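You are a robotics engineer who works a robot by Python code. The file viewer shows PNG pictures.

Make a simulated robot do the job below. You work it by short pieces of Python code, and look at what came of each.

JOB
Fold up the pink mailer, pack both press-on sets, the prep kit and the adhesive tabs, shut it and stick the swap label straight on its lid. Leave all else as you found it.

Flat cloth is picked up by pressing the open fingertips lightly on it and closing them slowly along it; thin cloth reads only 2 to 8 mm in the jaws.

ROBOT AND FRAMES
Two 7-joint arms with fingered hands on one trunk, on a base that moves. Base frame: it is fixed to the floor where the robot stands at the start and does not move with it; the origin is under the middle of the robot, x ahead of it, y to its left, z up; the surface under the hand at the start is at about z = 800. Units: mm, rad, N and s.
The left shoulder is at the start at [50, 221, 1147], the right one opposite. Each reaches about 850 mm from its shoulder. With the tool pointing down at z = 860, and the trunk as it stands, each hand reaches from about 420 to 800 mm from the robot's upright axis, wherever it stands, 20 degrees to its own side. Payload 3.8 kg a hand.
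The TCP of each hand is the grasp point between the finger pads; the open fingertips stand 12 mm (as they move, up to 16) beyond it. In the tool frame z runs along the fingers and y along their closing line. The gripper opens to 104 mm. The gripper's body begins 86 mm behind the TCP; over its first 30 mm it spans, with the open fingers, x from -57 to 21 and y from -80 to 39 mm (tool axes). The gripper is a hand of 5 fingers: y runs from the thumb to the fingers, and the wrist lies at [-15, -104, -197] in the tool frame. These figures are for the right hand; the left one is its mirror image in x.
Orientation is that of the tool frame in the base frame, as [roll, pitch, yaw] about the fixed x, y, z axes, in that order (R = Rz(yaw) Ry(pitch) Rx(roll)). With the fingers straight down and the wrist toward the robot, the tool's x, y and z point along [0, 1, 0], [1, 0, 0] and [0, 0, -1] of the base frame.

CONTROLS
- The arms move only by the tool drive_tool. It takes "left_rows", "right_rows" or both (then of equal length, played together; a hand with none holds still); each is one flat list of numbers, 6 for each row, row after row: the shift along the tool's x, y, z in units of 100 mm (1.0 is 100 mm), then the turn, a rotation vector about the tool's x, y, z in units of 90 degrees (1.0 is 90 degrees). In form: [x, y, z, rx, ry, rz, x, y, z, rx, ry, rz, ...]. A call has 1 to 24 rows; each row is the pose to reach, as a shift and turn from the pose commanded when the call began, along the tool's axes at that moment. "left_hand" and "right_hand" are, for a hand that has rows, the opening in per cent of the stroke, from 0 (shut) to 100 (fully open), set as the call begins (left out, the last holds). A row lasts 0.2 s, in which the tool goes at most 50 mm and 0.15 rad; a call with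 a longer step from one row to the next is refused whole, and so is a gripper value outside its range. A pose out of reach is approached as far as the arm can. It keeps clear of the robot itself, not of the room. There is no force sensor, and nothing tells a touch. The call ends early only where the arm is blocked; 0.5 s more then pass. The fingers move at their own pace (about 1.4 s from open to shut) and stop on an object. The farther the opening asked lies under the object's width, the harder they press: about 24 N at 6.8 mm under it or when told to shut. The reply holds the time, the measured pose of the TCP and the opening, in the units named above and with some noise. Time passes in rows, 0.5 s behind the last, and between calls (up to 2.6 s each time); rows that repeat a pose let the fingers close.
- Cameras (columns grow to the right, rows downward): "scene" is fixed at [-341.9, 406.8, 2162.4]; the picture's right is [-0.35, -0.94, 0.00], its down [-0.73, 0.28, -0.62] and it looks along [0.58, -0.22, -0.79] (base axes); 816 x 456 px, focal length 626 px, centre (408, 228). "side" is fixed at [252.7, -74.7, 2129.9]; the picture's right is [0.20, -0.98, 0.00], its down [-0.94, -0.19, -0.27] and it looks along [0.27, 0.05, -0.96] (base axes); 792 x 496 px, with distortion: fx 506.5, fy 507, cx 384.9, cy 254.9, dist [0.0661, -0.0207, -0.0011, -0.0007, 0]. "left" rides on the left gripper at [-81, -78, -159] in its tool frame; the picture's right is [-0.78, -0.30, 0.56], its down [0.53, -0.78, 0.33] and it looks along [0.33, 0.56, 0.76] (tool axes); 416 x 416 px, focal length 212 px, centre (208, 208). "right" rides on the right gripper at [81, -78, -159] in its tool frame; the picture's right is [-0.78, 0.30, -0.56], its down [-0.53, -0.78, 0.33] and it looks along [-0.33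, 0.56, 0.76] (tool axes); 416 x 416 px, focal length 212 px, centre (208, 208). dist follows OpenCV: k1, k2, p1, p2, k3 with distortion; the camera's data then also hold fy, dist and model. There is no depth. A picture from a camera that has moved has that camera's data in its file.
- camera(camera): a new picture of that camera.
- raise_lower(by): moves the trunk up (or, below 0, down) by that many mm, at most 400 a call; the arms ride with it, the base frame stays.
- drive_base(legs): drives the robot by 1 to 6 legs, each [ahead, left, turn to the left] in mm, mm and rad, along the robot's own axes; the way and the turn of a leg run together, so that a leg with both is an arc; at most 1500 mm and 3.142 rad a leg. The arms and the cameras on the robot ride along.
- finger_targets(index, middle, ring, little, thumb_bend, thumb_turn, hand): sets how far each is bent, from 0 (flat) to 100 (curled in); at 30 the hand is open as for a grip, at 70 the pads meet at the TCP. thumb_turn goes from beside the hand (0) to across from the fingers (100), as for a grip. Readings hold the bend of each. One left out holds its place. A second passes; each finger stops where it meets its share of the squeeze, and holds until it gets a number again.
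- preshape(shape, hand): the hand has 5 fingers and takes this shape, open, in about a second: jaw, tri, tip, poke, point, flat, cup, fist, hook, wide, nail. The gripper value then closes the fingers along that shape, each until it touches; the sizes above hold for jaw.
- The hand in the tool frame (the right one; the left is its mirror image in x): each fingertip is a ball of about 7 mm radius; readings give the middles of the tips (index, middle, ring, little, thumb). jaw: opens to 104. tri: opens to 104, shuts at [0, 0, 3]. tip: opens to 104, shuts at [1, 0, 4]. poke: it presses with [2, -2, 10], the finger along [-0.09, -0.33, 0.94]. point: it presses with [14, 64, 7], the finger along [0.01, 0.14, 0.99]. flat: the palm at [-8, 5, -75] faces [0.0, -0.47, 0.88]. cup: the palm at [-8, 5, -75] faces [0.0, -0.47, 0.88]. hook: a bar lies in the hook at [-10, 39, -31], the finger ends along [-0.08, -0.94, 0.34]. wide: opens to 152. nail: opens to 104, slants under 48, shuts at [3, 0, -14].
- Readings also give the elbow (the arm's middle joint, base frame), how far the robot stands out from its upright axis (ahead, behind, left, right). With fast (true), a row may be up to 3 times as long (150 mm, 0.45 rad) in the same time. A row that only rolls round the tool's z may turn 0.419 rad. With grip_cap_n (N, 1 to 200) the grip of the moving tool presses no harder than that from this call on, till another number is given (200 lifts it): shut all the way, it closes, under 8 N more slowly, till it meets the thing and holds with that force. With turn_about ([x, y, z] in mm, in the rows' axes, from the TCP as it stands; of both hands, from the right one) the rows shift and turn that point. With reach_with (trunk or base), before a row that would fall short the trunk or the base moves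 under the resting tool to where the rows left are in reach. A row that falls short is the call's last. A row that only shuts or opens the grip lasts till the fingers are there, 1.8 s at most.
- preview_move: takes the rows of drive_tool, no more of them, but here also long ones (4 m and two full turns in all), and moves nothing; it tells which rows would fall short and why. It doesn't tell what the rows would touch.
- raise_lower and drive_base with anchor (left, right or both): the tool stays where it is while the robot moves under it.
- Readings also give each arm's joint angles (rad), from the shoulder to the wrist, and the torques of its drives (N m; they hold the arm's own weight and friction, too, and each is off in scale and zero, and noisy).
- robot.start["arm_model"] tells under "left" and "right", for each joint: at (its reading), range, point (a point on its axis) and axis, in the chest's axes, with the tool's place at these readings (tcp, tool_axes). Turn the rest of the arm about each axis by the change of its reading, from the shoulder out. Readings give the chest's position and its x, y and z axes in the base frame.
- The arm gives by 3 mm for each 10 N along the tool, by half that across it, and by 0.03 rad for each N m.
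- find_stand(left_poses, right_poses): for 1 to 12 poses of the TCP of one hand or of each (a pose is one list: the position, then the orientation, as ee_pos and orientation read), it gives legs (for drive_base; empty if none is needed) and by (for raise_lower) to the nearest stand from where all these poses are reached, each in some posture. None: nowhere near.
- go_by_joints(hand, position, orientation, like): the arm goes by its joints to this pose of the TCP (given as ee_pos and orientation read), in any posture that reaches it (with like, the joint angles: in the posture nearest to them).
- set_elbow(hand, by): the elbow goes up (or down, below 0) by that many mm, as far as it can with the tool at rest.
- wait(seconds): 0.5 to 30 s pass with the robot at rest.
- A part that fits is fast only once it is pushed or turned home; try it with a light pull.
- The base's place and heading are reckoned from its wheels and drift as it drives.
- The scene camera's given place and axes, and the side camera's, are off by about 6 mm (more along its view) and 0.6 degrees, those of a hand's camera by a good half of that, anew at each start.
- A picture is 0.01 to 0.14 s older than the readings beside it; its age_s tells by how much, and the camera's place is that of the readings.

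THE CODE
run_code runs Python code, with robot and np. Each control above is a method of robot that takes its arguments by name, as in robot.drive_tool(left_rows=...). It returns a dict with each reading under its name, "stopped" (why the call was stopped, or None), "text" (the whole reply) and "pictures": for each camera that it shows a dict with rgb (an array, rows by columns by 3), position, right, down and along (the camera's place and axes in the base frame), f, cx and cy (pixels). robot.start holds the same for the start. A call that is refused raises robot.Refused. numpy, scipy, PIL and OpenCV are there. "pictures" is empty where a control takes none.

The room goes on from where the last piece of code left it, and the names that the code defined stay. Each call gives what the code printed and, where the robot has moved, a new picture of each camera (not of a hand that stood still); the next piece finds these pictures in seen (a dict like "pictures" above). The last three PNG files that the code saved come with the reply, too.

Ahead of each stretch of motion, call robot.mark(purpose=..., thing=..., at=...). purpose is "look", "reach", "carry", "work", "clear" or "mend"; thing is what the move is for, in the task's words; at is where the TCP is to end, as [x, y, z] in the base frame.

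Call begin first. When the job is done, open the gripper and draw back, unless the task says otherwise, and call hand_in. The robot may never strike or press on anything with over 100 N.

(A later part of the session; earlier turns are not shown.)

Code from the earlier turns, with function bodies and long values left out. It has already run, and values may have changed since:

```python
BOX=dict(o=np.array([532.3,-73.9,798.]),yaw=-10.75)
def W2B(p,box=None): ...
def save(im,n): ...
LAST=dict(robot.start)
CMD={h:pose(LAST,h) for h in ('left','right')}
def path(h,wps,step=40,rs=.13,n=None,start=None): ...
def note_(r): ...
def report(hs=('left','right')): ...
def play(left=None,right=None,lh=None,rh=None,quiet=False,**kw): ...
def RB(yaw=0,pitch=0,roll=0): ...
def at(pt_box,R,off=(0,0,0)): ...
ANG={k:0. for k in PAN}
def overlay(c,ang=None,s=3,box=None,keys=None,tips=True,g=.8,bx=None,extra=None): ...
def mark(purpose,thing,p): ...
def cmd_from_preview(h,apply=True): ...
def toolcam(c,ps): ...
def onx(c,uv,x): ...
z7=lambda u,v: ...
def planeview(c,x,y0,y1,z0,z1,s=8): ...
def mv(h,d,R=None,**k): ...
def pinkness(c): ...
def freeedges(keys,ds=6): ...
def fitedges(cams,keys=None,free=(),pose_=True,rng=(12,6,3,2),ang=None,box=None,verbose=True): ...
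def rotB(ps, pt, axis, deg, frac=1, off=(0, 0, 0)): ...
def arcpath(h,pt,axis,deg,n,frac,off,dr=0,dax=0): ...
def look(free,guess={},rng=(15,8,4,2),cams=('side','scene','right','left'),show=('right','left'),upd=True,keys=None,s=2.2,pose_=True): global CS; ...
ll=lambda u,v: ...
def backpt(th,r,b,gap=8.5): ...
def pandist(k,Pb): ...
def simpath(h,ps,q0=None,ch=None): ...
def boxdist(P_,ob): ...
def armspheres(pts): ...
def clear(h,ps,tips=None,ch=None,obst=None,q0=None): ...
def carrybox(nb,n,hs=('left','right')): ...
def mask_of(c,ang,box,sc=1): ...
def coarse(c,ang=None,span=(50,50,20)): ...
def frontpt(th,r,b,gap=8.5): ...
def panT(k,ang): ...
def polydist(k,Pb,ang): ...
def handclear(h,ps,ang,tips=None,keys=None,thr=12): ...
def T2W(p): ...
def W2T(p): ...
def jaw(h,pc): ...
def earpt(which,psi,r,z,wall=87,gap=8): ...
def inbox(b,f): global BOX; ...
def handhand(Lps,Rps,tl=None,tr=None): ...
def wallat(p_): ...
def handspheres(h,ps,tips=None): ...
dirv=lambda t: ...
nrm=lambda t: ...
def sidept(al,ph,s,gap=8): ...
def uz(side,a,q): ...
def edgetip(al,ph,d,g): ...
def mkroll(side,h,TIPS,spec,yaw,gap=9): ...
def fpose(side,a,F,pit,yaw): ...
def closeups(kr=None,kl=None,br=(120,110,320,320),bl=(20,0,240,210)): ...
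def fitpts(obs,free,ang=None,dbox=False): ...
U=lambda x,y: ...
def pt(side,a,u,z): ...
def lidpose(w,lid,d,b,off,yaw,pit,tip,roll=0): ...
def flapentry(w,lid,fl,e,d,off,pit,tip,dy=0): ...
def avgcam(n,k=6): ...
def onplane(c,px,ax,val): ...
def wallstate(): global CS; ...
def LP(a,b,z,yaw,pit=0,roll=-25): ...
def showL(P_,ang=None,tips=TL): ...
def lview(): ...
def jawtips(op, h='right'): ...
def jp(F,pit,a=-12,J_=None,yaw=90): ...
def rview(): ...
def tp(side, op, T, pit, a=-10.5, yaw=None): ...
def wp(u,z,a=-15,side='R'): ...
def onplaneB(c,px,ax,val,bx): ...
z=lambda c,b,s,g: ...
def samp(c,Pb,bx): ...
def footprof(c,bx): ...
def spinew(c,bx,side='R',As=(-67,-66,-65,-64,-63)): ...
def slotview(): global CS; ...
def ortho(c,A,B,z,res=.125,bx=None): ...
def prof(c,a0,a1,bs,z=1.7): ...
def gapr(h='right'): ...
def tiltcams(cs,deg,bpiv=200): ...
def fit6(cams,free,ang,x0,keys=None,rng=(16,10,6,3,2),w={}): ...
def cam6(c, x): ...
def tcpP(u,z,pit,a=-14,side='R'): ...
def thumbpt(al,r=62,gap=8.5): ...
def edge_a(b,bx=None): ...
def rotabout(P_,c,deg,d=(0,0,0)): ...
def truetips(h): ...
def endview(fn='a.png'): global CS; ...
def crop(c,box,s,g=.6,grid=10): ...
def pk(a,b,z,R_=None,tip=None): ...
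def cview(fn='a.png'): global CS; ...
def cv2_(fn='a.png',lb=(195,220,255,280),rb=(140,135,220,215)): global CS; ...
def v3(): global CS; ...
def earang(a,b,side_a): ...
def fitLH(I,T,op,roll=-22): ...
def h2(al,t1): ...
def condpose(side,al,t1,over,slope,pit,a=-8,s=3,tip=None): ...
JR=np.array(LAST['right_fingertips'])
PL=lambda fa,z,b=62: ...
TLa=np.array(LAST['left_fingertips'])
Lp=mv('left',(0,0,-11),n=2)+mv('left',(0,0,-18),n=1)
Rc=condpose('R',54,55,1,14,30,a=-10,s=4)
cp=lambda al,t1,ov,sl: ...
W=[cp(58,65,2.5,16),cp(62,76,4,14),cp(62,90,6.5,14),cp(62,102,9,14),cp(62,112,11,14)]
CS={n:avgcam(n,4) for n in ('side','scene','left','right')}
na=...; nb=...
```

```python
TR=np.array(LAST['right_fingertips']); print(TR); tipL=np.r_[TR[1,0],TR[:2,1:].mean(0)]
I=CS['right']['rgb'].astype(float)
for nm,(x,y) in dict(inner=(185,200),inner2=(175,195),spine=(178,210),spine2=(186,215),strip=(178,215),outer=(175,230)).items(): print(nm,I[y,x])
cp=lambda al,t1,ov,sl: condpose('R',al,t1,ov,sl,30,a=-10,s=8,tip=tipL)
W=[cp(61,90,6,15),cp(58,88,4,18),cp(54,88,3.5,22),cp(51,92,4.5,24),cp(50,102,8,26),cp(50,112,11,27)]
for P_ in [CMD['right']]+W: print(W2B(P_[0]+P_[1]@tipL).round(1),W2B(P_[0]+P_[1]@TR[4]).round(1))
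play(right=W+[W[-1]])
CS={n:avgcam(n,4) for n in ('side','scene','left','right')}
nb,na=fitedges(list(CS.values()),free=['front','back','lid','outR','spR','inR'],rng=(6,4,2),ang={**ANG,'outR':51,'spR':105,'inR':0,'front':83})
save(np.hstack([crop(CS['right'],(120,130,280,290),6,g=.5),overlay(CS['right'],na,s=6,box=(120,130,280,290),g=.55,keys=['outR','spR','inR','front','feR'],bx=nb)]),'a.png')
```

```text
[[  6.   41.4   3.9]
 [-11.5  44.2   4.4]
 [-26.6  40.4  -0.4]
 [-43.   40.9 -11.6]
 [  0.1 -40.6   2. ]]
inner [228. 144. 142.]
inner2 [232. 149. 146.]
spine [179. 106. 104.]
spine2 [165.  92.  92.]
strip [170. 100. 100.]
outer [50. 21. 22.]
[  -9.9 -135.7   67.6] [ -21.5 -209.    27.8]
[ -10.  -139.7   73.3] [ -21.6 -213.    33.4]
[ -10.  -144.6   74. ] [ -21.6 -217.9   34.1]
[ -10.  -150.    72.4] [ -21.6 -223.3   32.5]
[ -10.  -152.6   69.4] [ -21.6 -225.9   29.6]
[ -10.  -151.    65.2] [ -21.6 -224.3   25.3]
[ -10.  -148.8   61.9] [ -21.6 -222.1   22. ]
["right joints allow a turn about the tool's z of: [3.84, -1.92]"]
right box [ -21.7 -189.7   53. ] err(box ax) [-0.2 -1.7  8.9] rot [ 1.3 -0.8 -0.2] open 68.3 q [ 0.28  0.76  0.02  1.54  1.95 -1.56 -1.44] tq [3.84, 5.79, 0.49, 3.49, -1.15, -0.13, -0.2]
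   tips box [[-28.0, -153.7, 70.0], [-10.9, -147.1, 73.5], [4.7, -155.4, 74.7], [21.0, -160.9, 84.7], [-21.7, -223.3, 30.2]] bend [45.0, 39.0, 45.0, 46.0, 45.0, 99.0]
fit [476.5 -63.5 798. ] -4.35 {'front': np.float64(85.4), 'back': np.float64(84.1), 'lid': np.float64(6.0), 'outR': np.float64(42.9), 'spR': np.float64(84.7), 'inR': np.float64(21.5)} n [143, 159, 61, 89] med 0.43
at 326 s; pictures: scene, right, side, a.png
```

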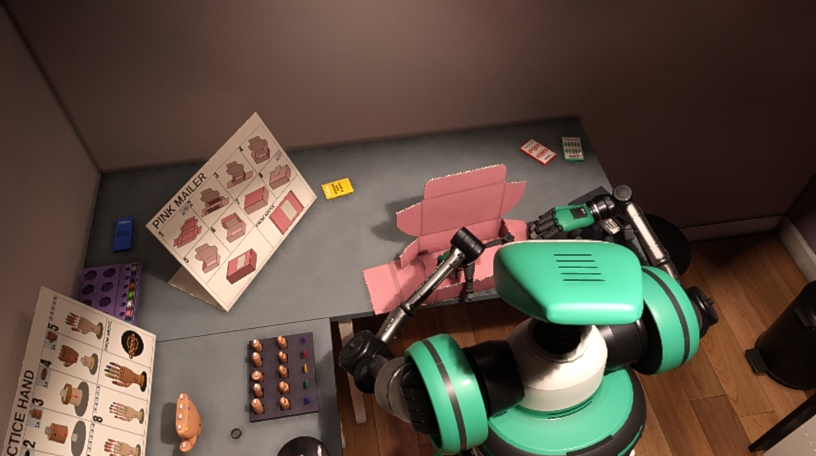

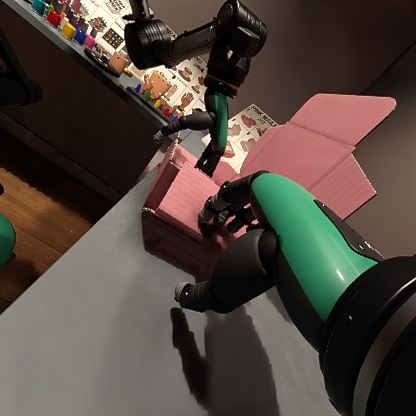

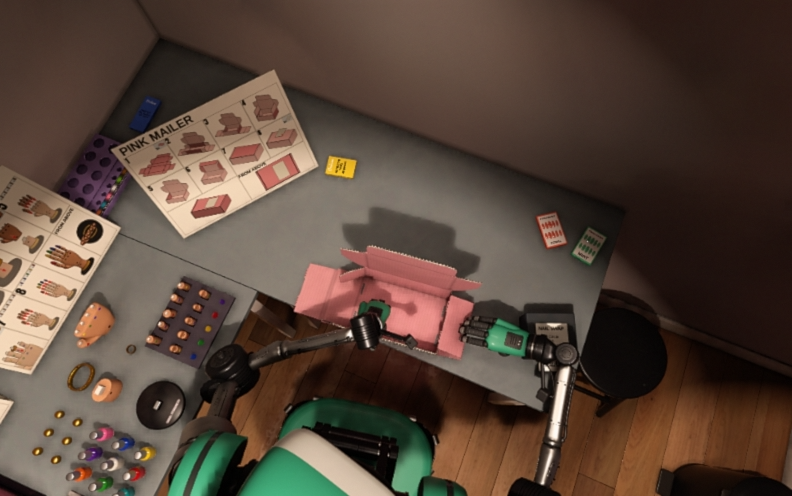

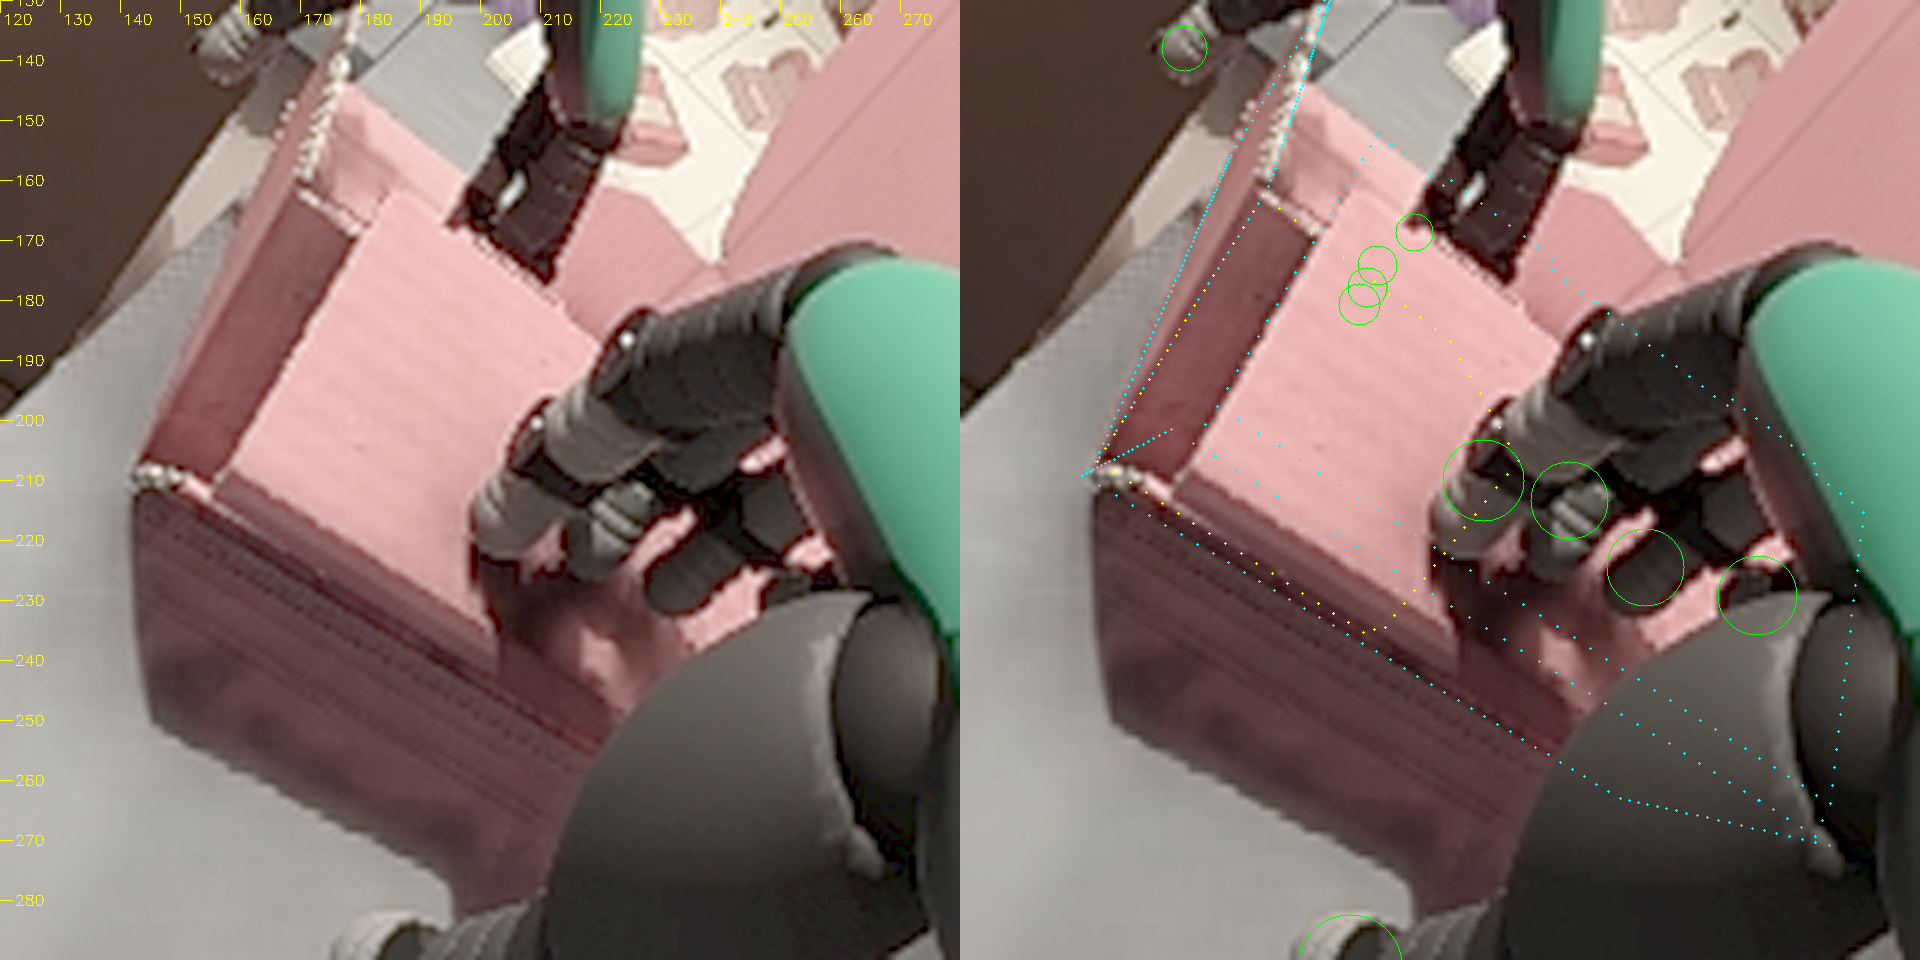

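```python
gb=dict(o=np.array([477.,-59,798]),yaw=-4.5)
nb,na=fitedges(list(CS.values()),free=['front','back','lid','outR','spR','inR','beL','feL','flR','flL','tuck'],rng=(10,6,4,3,2),box=gb,ang={**ANG,'outR':40,'spR':85,'inR':25,'front':88,'back':88})
for n in CS:
    fitedges([CS[n]],free=['front','back','lid','outR','inR'],rng=(5,3,2),box=nb,ang=na)
report()
save(np.hstack([overlay(CS[n],na,s=2.2,bx=nb) for n in ('left','right')]),'a.png')
save(overlay(CS['side'],na,s=5,box=(280,230,520,380),bx=nb),'b.png')
```

```text
fit [475.6 -62.4 798. ] -4.11 {'front': np.float64(88.7), 'back': np.float64(81.4), 'lid': np.float64(10.4), 'outR': np.float64(42.9), 'spR': np.float64(-1.3), 'inR': np.float64(114.4), 'beL': np.float64(35.9), 'feL': np.float64(-1.1), 'flR': np.float64(-6.2), 'flL': np.float64(-0.3), 'tuck': np.float64(-0.3)} n [170, 181, 57, 155] med 0.29
fit [477.2 -62.5 798. ] -4.19 {'front': np.float64(90.5), 'back': np.float64(83.9), 'lid': np.float64(7.4), 'outR': np.float64(50.4), 'inR': np.float64(100.1)} n [194] med 0.24
fit [478.5 -61.8 798. ] -4.24 {'front': np.float64(84.7), 'back': np.float64(85.1), 'lid': np.float64(6.3), 'outR': np.float64(40.7), 'inR': np.float64(118.3)} n [188] med 0.17
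fit [472.  -61.5 798. ] -4.86 {'front': np.float64(92.0), 'back': np.float64(79.1), 'lid': np.float64(15.5), 'outR': np.float64(-32.2), 'inR': np.float64(153.6)} n [62] med 0.4
fit [475.3 -62.2 798. ] -3.9 {'front': np.float64(89.6), 'back': np.float64(80.5), 'lid': np.float64(11.5), 'outR': np.float64(42.8), 'inR': np.float64(114.6)} n [160] med 0.24
left box [-63.9  49.9  31. ] err(box ax) [-0.2 -0.   4.1] rot [-0.2 -1.2  0.2] open 76.9 q [ 0.87  0.29 -1.02  1.88  0.54 -1.8   1.03] tq [8.21, -1.16, 1.12, 3.84, 0.41, 0.21, 0.18]
   tips box [[-23.5, 43.3, 12.4], [-21.3, 62.0, 12.3], [-20.3, 77.2, 15.8], [-14.2, 93.2, 28.4], [-110.1, 49.3, 42.9]] bend [41.0, 40.0, 40.0, 40.0, 40.0, 99.0]
right box [ -21.7 -189.7   53. ] err(box ax) [-0.2 -1.7  8.9] rot [ 1.3 -0.8 -0.2] open 68.3 q [ 0.28  0.76  0.02  1.54  1.95 -1.56 -1.44] tq [3.84, 5.79, 0.49, 3.49, -1.15, -0.13, -0.2]
   tips box [[-28.0, -153.7, 70.0], [-10.9, -147.1, 73.5], [4.7, -155.4, 74.7], [21.0, -160.9, 84.7], [-21.7, -223.3, 30.2]] bend [45.0, 39.0, 45.0, 46.0, 45.0, 99.0]
at 326 s; pictures: a.png, b.png
```

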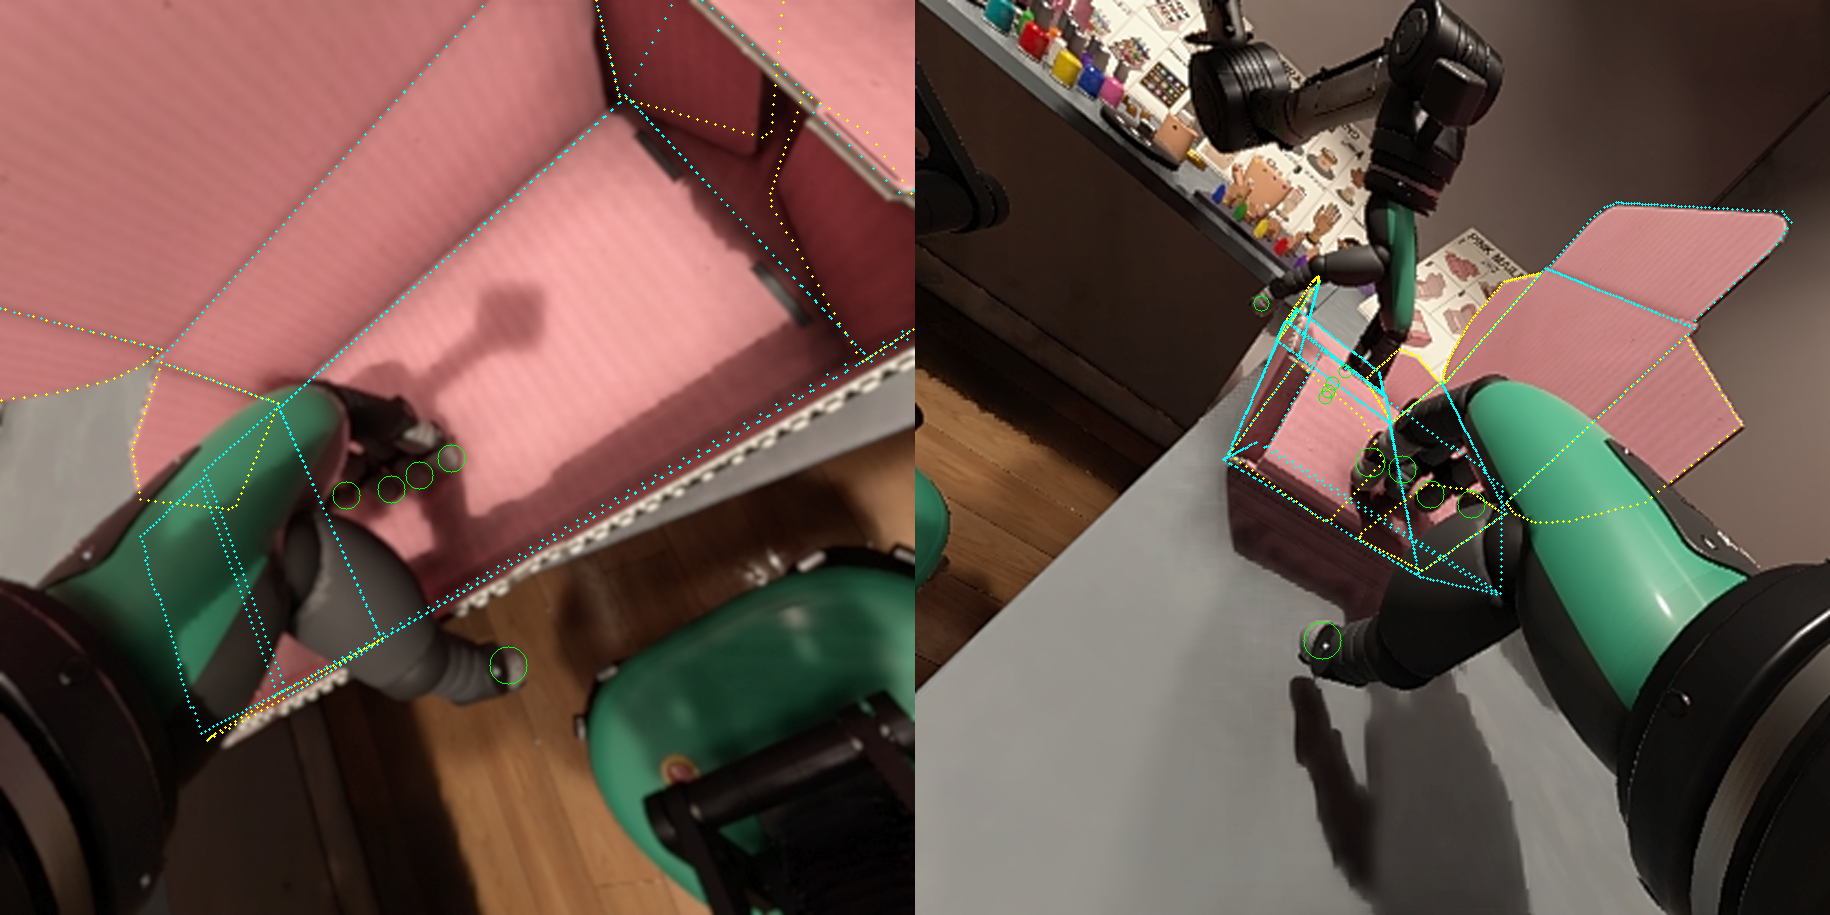

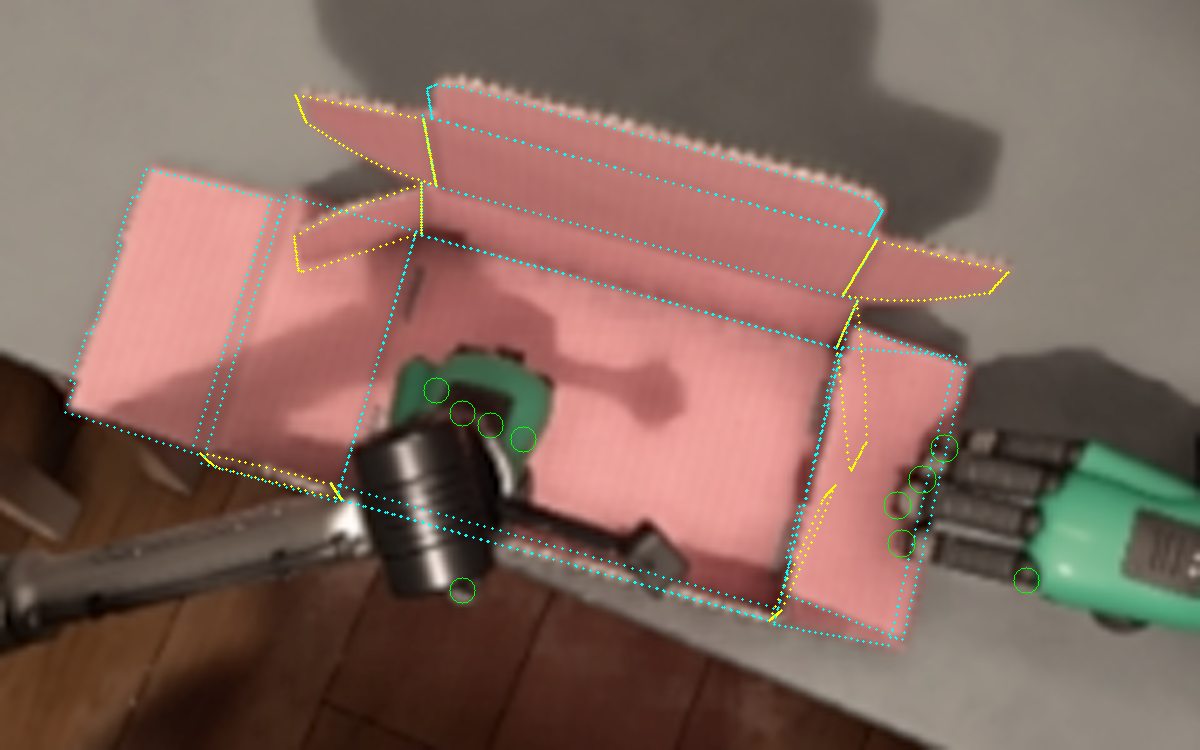

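```python
BOX.update(o=np.array([476.,-62.3,798]),yaw=-4.1); ANG.update(front=89,back=85,lid=7,outR=42,spR=85,inR=28,beL=36,feL=0,flR=-6,flL=0,tuck=0)
print('cmd tip',W2B(CMD['right'][0]+CMD['right'][1]@JR[1]).round(1))
mark('work','pink mailer (hold the front wall upright)',CMD['left'])
r=note_(robot.finger_targets(thumb_bend=49,hand='left')); report(['left'])
def fp(u,z,pit,op=63.7,a=-10,side='R'):
    return at(uz(side,a,(u,z)),RB(90 if side=='R' else -90,pit),[-11 if side=='R' else 11,op/2+7.5,4])
cq=lambda al,t1,ov,sl,s=14: condpose('R',al,t1,ov,sl,30,a=-10,s=s)
for P_ in [cq(43,78,2,24),cq(50,74,0,15),cq(62,74,0,4),cq(72,74,0,-4)]: print(W2B(P_[0]+P_[1]@JR[1]).round(1))
```

```text
cmd tip [ -10.1 -164.1   60. ]
left box [-57.8  37.8  32. ] err(box ax) [ 2.1 -1.4  5.1] rot [-0.4 -1.1  0.2] open 66.9 q [ 0.87  0.29 -1.02  1.88  0.54 -1.8   1.02] tq [7.37, -0.24, 1.19, 3.16, 0.08, 0.1, 0.22]
   tips box [[-16.4, 30.2, 12.7], [-14.7, 47.8, 13.3], [-13.7, 64.2, 16.7], [-7.4, 80.1, 29.2], [-93.2, 36.5, 41.1]] bend [40.0, 39.0, 40.0, 40.0, 48.0, 99.0]
[ -10.  -157.9   68.7]
[ -10.  -150.6   74.4]
[ -10.  -134.7   79.7]
[ -10.  -121.    81.9]
at 327 s; pictures: scene, right, left, side
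```

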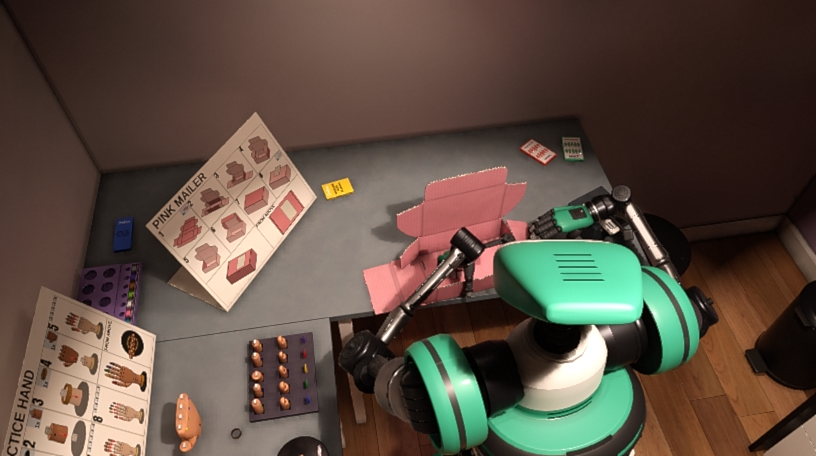

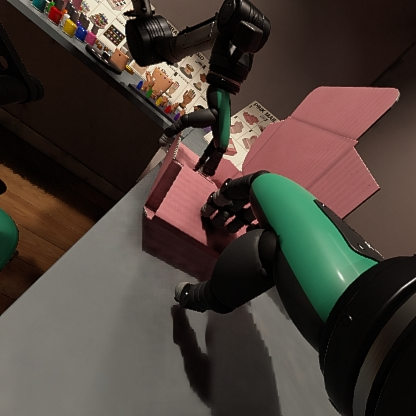

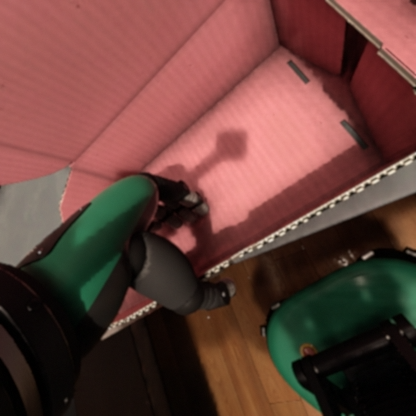

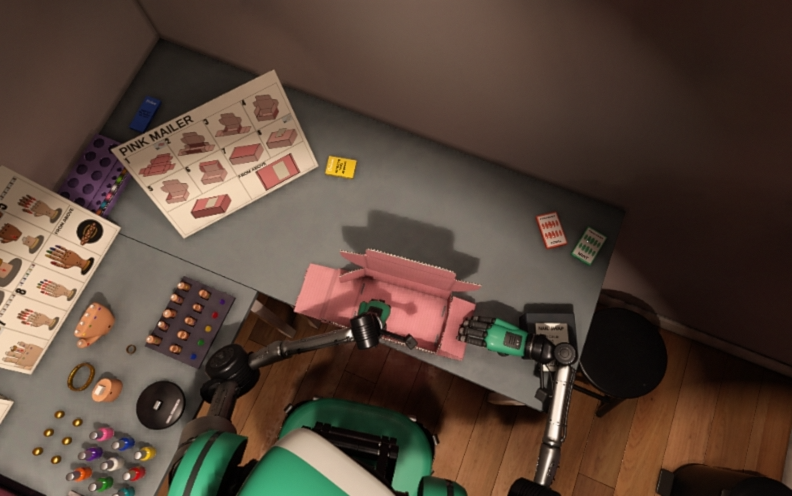

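```python
CS={n:avgcam(n,4) for n in ('side','scene','left','right')}
nb,na=fitedges(list(CS.values()),free=['front','back','lid','outR','inR','beL','feL'],rng=(6,4,3,2))
report(['right'])
save(np.hstack([overlay(CS['left'],na,s=2.2,bx=nb),overlay(CS['right'],na,s=915/160,box=(120,120,280,280),g=.55,keys=['outR','spR','inR','front','feR'],bx=nb)[:915]]),'a.png')
```

```text
fit [476.2 -61.9 798. ] -4.27 {'front': np.float64(87.8), 'back': np.float64(84.9), 'lid': np.float64(8.2), 'outR': np.float64(42.0), 'inR': np.float64(29.5), 'beL': np.float64(36.5), 'feL': np.float64(-0.5)} n [183, 191, 42, 157] med 0.36
right box [ -21.1 -201.2   49.3] err(box ax) [ 1.  -1.8  5.2] rot [ 0.6 -0.5 -0.2] open 65.3 q [ 0.28  0.76  0.01  1.54  1.93 -1.56 -1.43] tq [5.88, 6.62, 2.96, 3.92, 0.23, -0.29, -0.18]
   tips box [[-26.3, -163.5, 66.9], [-10.3, -167.1, 66.4], [6.1, -167.3, 70.4], [22.4, -172.9, 80.4], [-21.8, -235.1, 26.9]] bend [43.0, 46.0, 45.0, 46.0, 45.0, 99.0]
at 327 s; pictures: a.png
```

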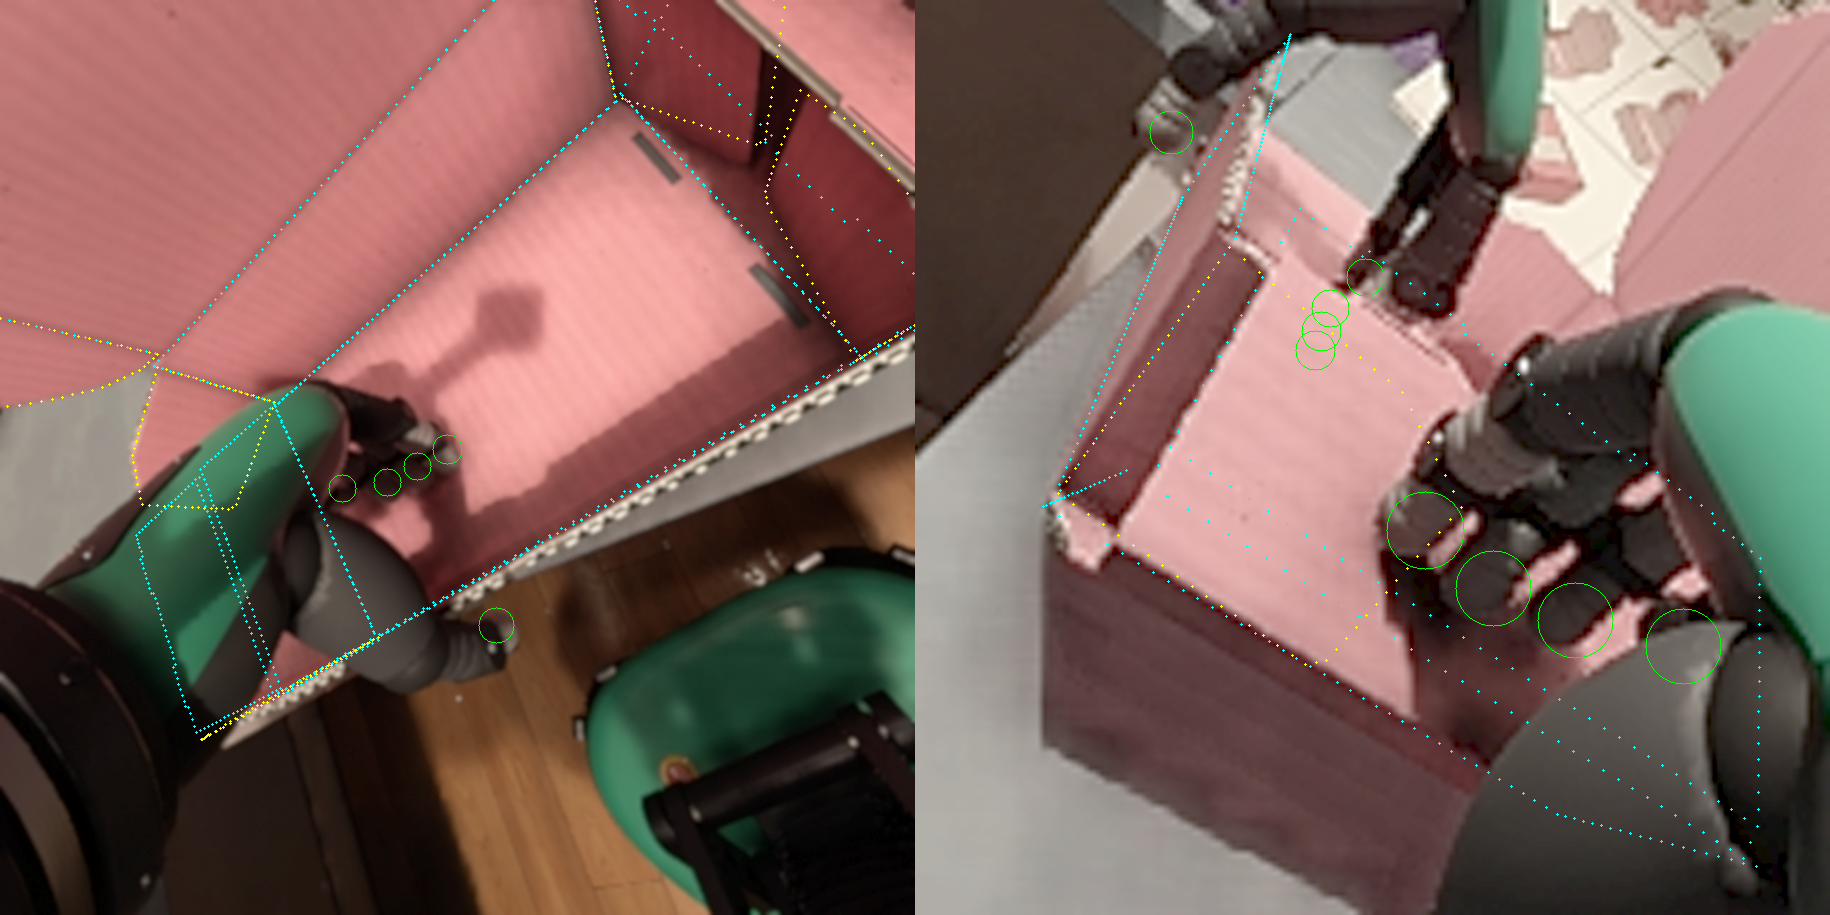

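```python
BOX.update(o=np.array([476.1,-62.1,798]),yaw=-4.2)
A=path('right',[fp(-41,68,30),fp(-29,76.5,30),fp(-12,81,31),fp(2,82.5,32)],step=11)
B=path('right',[fp(20,82,34,52),fp(34,81.5,35,52),fp(45,80,35,52)],step=12,start=A[-1])
TT=jawtips(52)
for P_ in B: print(W2B(P_[0]+TT@P_[1].T)[[1,4]].round(0).tolist())
mark('work','pink mailer (raise the right side wall)',B[-1])
play(right=A,quiet=True); play(right=B,rh=34)
CS={n:avgcam(n,3) for n in ('side','scene','left','right')}
nb,na=fitedges(list(CS.values()),free=['front','back','lid','outR','inR'],rng=(6,4,3,2),ang={**ANG,'outR':86,'spR':62,'inR':38,'feR':86,'beR':86})
save(np.hstack([overlay(CS['left'],na,s=2.2,bx=nb),overlay(CS['right'],na,s=915/180,box=(100,110,280,290),g=.55,keys=['outR','spR','inR','front','feR'],bx=nb)[:915]]),'a.png')
```

```text
[[-10.0, -109.0, 76.0], [-21.0, -167.0, 41.0]]
[[-10.0, -100.0, 77.0], [-21.0, -157.0, 41.0]]
[[-10.0, -90.0, 78.0], [-21.0, -147.0, 41.0]]
[[-10.0, -80.0, 77.0], [-21.0, -137.0, 40.0]]
[[-10.0, -71.0, 76.0], [-21.0, -127.0, 38.0]]
["right joints allow a turn about the tool's z of: [3.84, -1.92]"]
["right joints allow a turn about the tool's z of: [3.665, -2.094]"]
right box [ -21.6 -106.6   64. ] err(box ax) [-0.6 -3.3 -0.1] rot [-0.2  0.1 -0.1] open 38.3 q [ 0.33  0.65 -0.11  1.67  1.88 -1.42 -1.31] tq [7.96, 3.87, 3.21, 5.3, 1.13, 0.42, -0.07]
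   tips box [[-27.8, -83.5, 74.5], [-11.8, -83.5, 76.1], [5.6, -88.7, 77.1], [20.5, -94.9, 87.1], [-21.6, -127.7, 45.3]] bend [57.0, 56.0, 60.0, 60.0, 55.0, 100.0]
fit [475.7 -61.9 798. ] -4.35 {'front': np.float64(89.3), 'back': np.float64(84.7), 'lid': np.float64(8.3), 'outR': np.float64(88.7), 'inR': np.float64(42.6)} n [203, 183, 59, 95] med 0.32
at 330 s; pictures: scene, right, side, a.png
```

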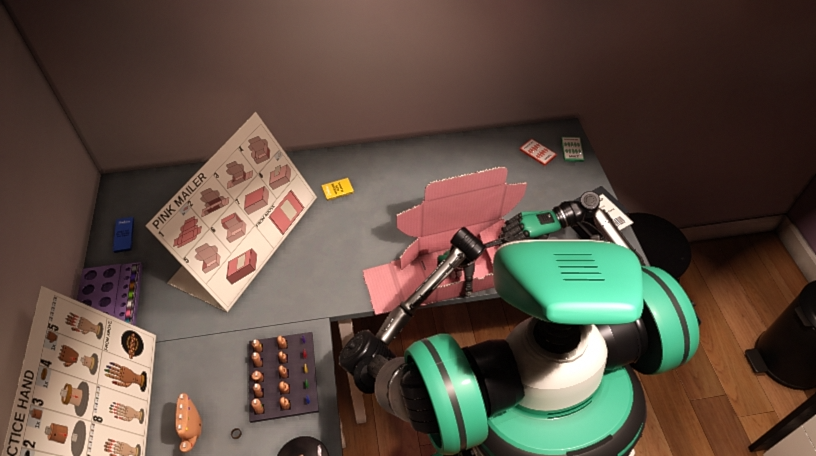

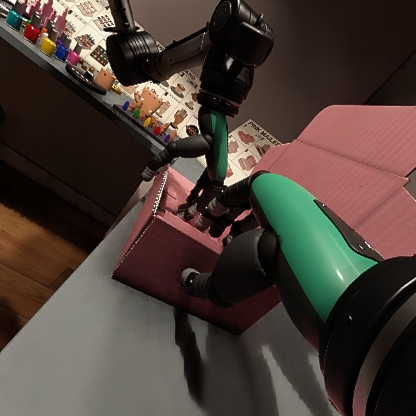

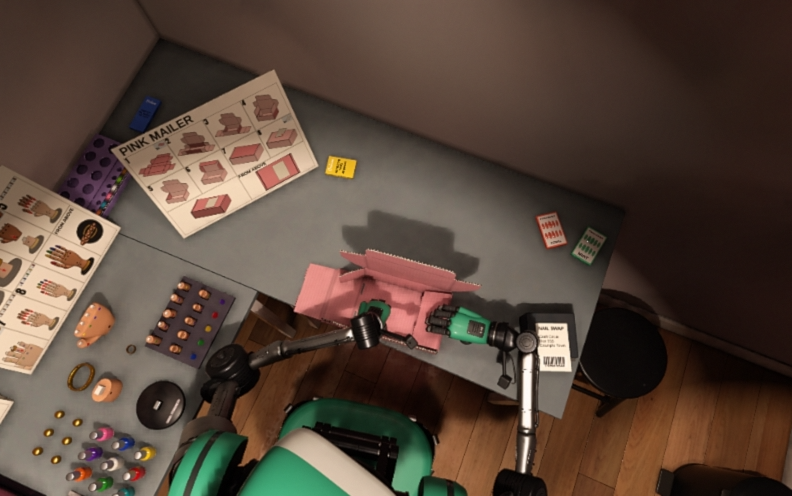

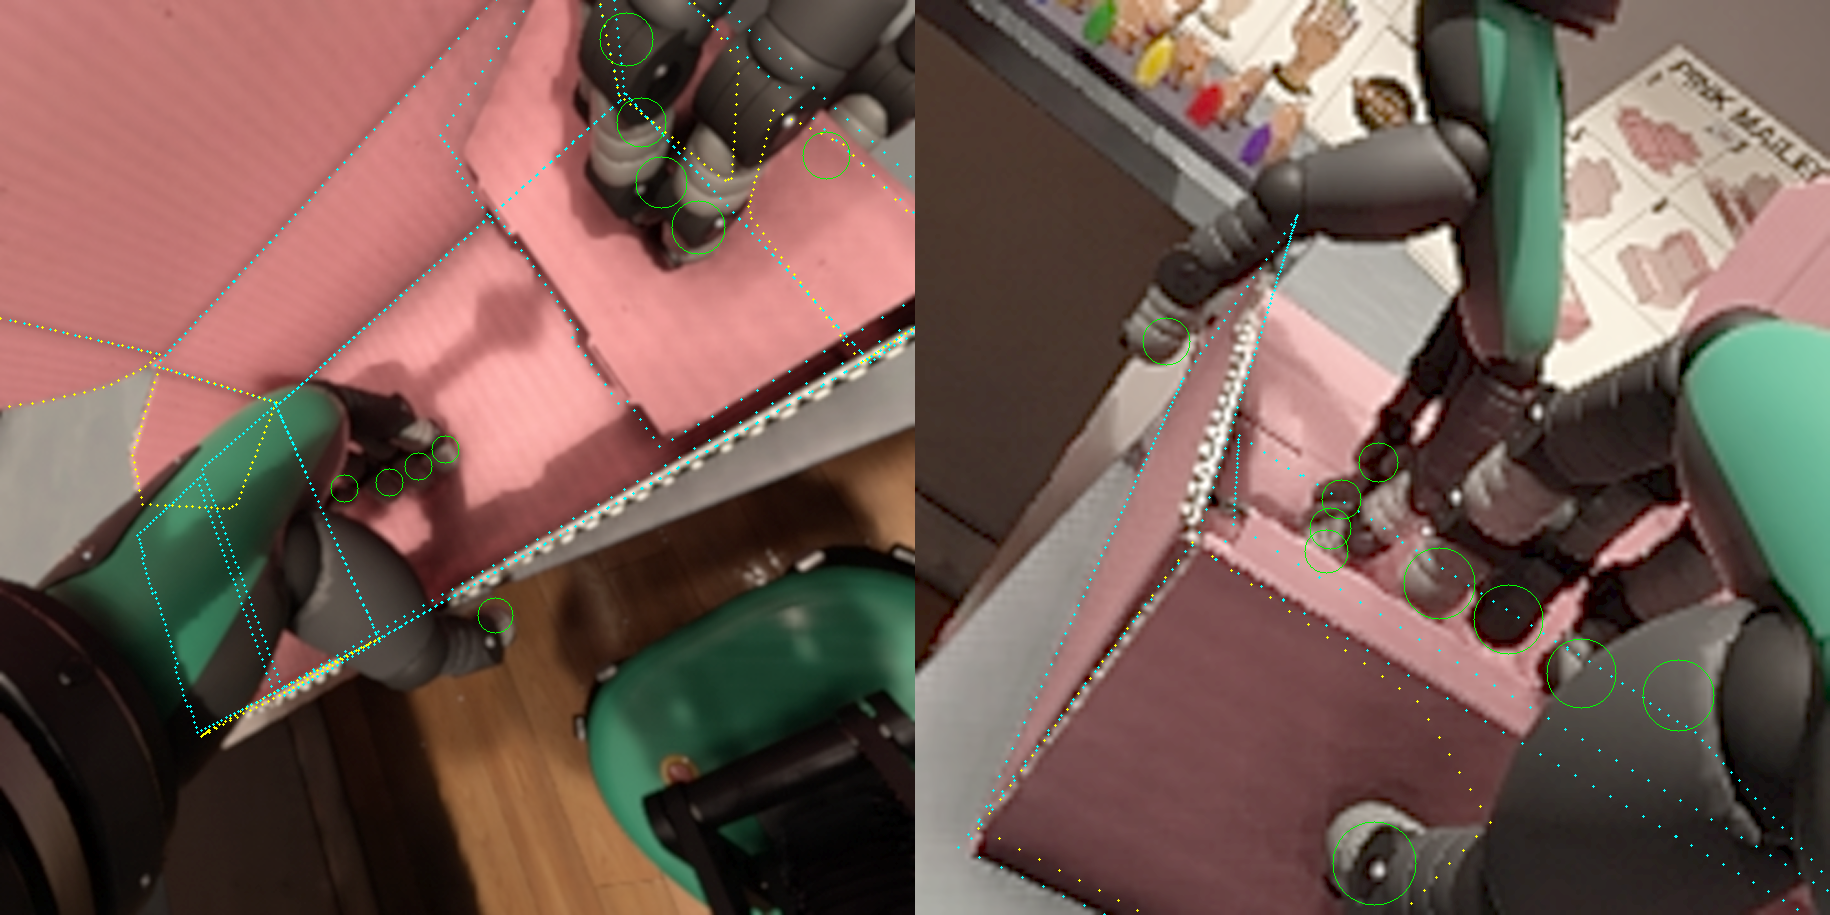

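```python
TR=np.array(LAST['right_fingertips']); print(TR, LAST['right_bend'])
def tq(T,pit,tips,side='R',a=-21.5): return at(uz(side,a,T),RB(90 if side=='R' else -90,pit),tips[4])
W=path('right',[tq((-9.5,44),22,TR),tq((-9.5,42),8,TR)],rs=.1)
mark('work','pink mailer (roll the right inner wall over)',W[-1])
play(right=W)
CS={n:avgcam(n,3) for n in ('side','scene','left','right')}
nb,na=fitedges(list(CS.values()),free=['front','back','lid','outR','inR'],rng=(6,4,3,2),ang={**ANG,'outR':88,'spR':75,'inR':65,'feR':88,'beR':88})
save(np.hstack([overlay(CS['left'],na,s=2.2,bx=nb),overlay(CS['right'],na,s=915/180,box=(80,90,260,270),g=.55,keys=['outR','spR','inR','front','feR'],bx=nb)[:915]]),'a.png')
```

```text
[[  6.3  24.9   4.5]
 [ -9.7  25.9   3.2]
 [-27.1  22.2  -0.5]
 [-42.   22.8 -12.3]
 [  0.  -28.    3.3]] [57.0, 56.0, 60.0, 60.0, 55.0, 100.0]
["right joints allow a turn about the tool's z of: [2.269, -2.443]"]
right box [ -21.2 -101.9   48.8] err(box ax) [ 0.3 -1.2 -0.4] rot [-0.1  0.   0.1] open 39.2 q [ 0.52  0.74 -0.35  1.83  1.52 -1.44 -0.99] tq [9.58, 4.26, 6.2, 4.23, 0.81, 0.51, -0.09]
   tips box [[-26.9, -76.7, 48.2], [-10.6, -74.2, 48.1], [4.9, -79.5, 51.4], [20.8, -81.0, 64.1], [-21.3, -131.4, 41.7]] bend [56.0, 55.0, 58.0, 60.0, 54.0, 100.0]
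fit [477.2 -62.1 798. ] -4.44 {'front': np.float64(88.3), 'back': np.float64(84.6), 'lid': np.float64(6.8), 'outR': np.float64(88.4), 'inR': np.float64(61.7)} n [196, 186, 46, 77] med 0.32
at 332 s; pictures: scene, right, side, a.png
```

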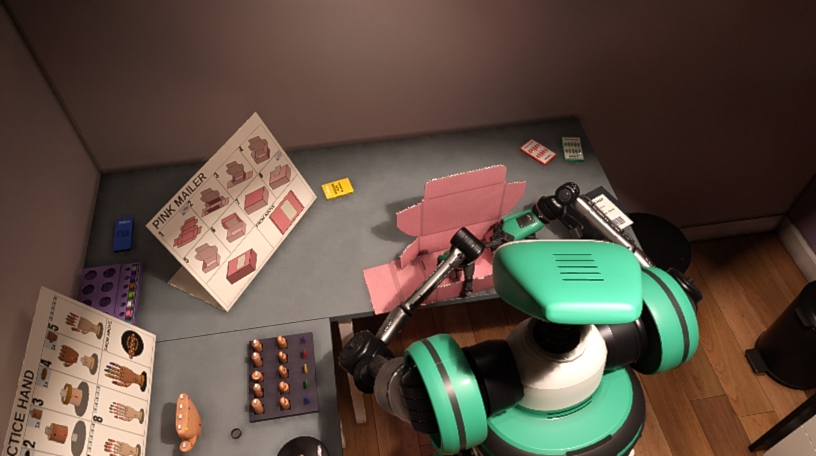

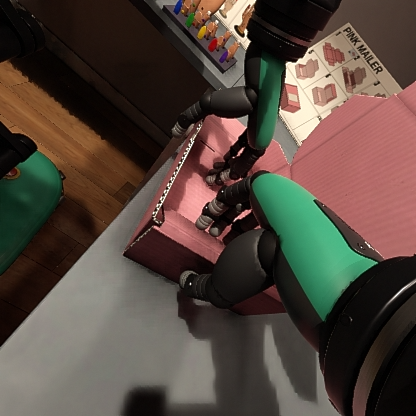

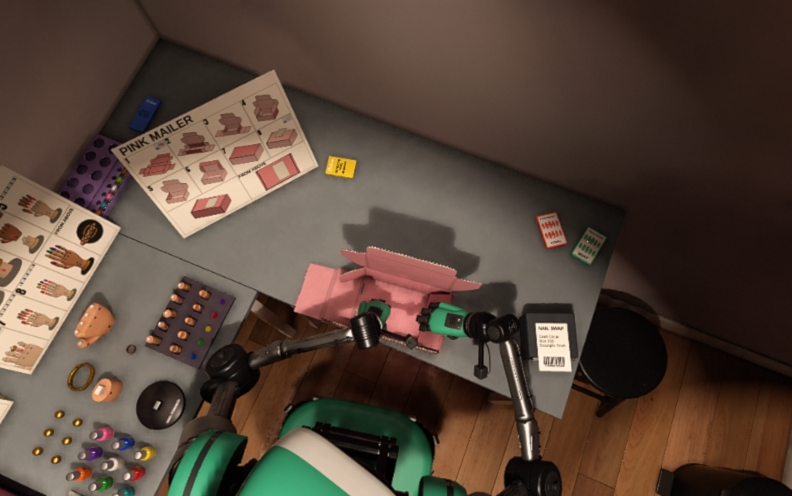

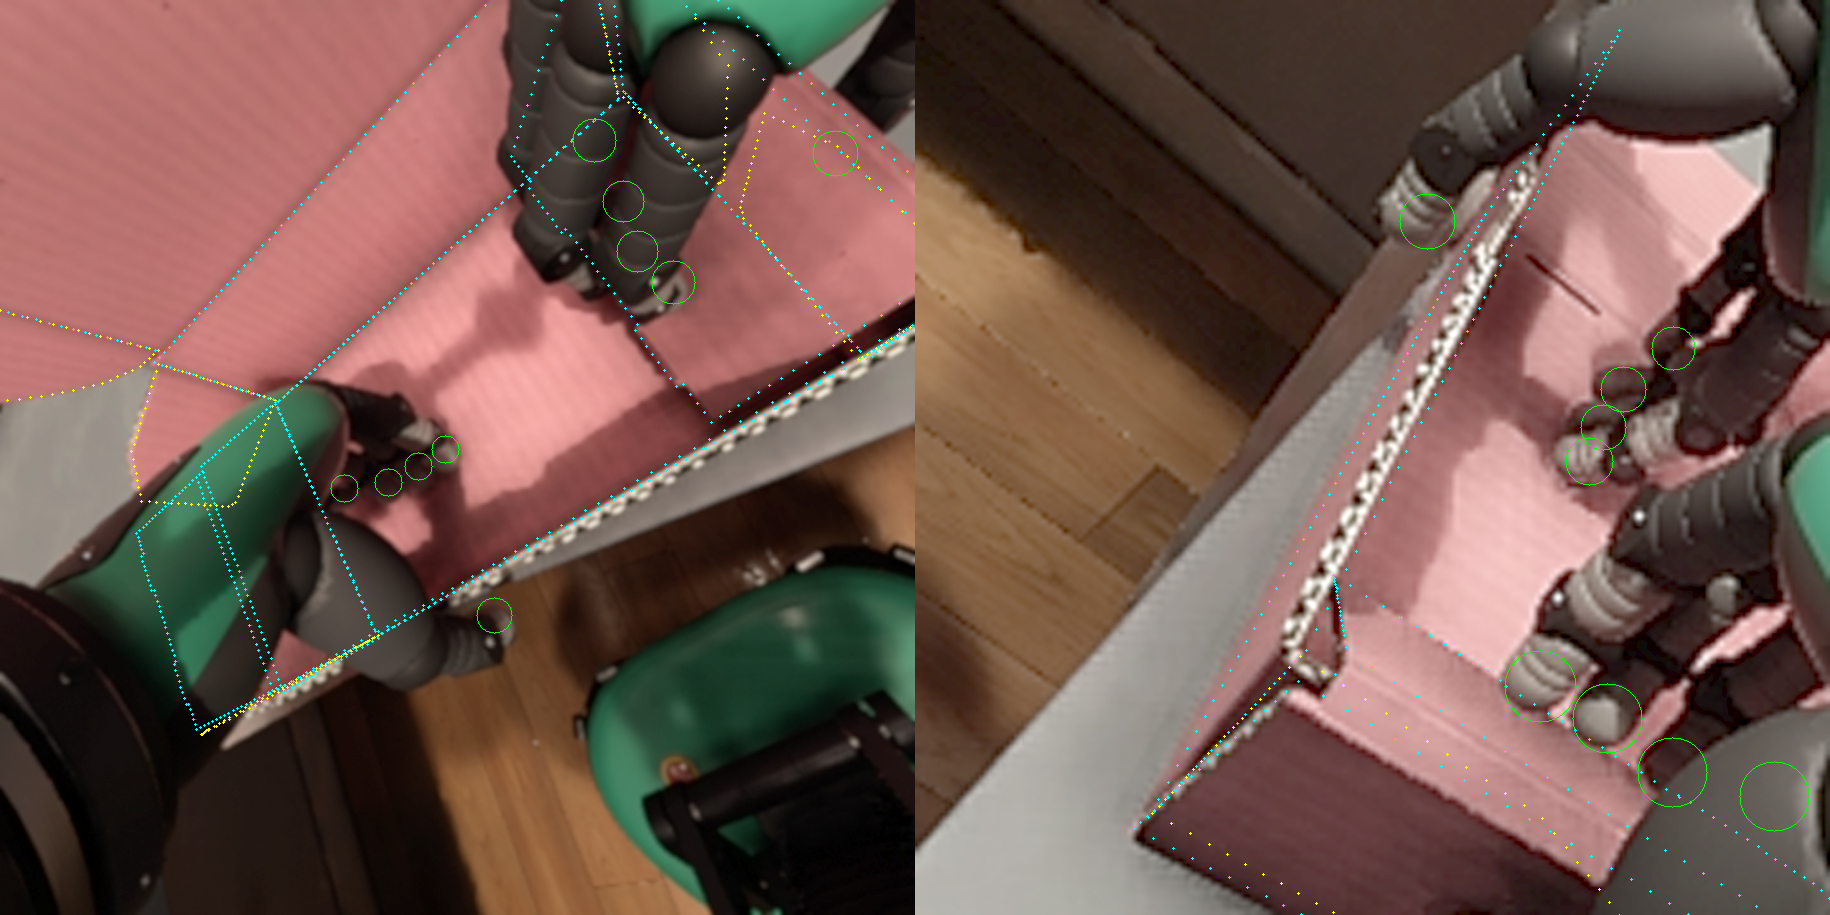

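```python
W=path('right',[tp('R',29,(-10,38),1,a=-4)],n=3)
play(right=W,rh=26)
print(np.array(LAST['right_fingertips']))
CS={n:avgcam(n,3) for n in ('side','scene','left','right')}
nb,na=fitedges(list(CS.values()),free=['front','back','lid','outR','inR'],rng=(6,4,3,2),ang={**ANG,'outR':88,'spR':80,'inR':72,'feR':88,'beR':88})
save(np.hstack([overlay(CS['left'],na,s=2.2,bx=nb),overlay(CS['right'],na,s=915/180,box=(80,90,260,270),g=.55,keys=['outR','spR','inR','front','feR'],bx=nb)[:915]]),'a.png')
```

```text
["right joints allow a turn about the tool's z of: [2.269, -2.443]"]
right box [ -16.1 -104.8   41.2] err(box ax) [-1.1  1.3 -0.7] rot [ 0.  -0.3  0.2] open 39.2 q [ 0.58  0.74 -0.43  1.82  1.42 -1.48 -0.94] tq [9.32, 5.39, 7.37, 4.03, 0.51, 0.41, -0.13]
   tips box [[-22.0, -78.8, 37.9], [-5.5, -77.4, 37.3], [10.0, -82.2, 41.2], [25.8, -82.1, 54.1], [-16.2, -134.9, 37.6]] bend [56.0, 55.0, 58.0, 60.0, 54.0, 100.0]
[[  5.9  25.9   3.8]
 [-10.6  27.3   4.5]
 [-26.1  22.5   0.5]
 [-42.   22.8 -12.3]
 [  0.2 -30.2   3. ]]
fit [477.9 -62.7 798. ] -4.5 {'front': np.float64(85.5), 'back': np.float64(85.0), 'lid': np.float64(6.5), 'outR': np.float64(89.3), 'inR': np.float64(66.6)} n [198, 184, 36, 87] med 0.32
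at 334 s; pictures: scene, right, side, a.png
```

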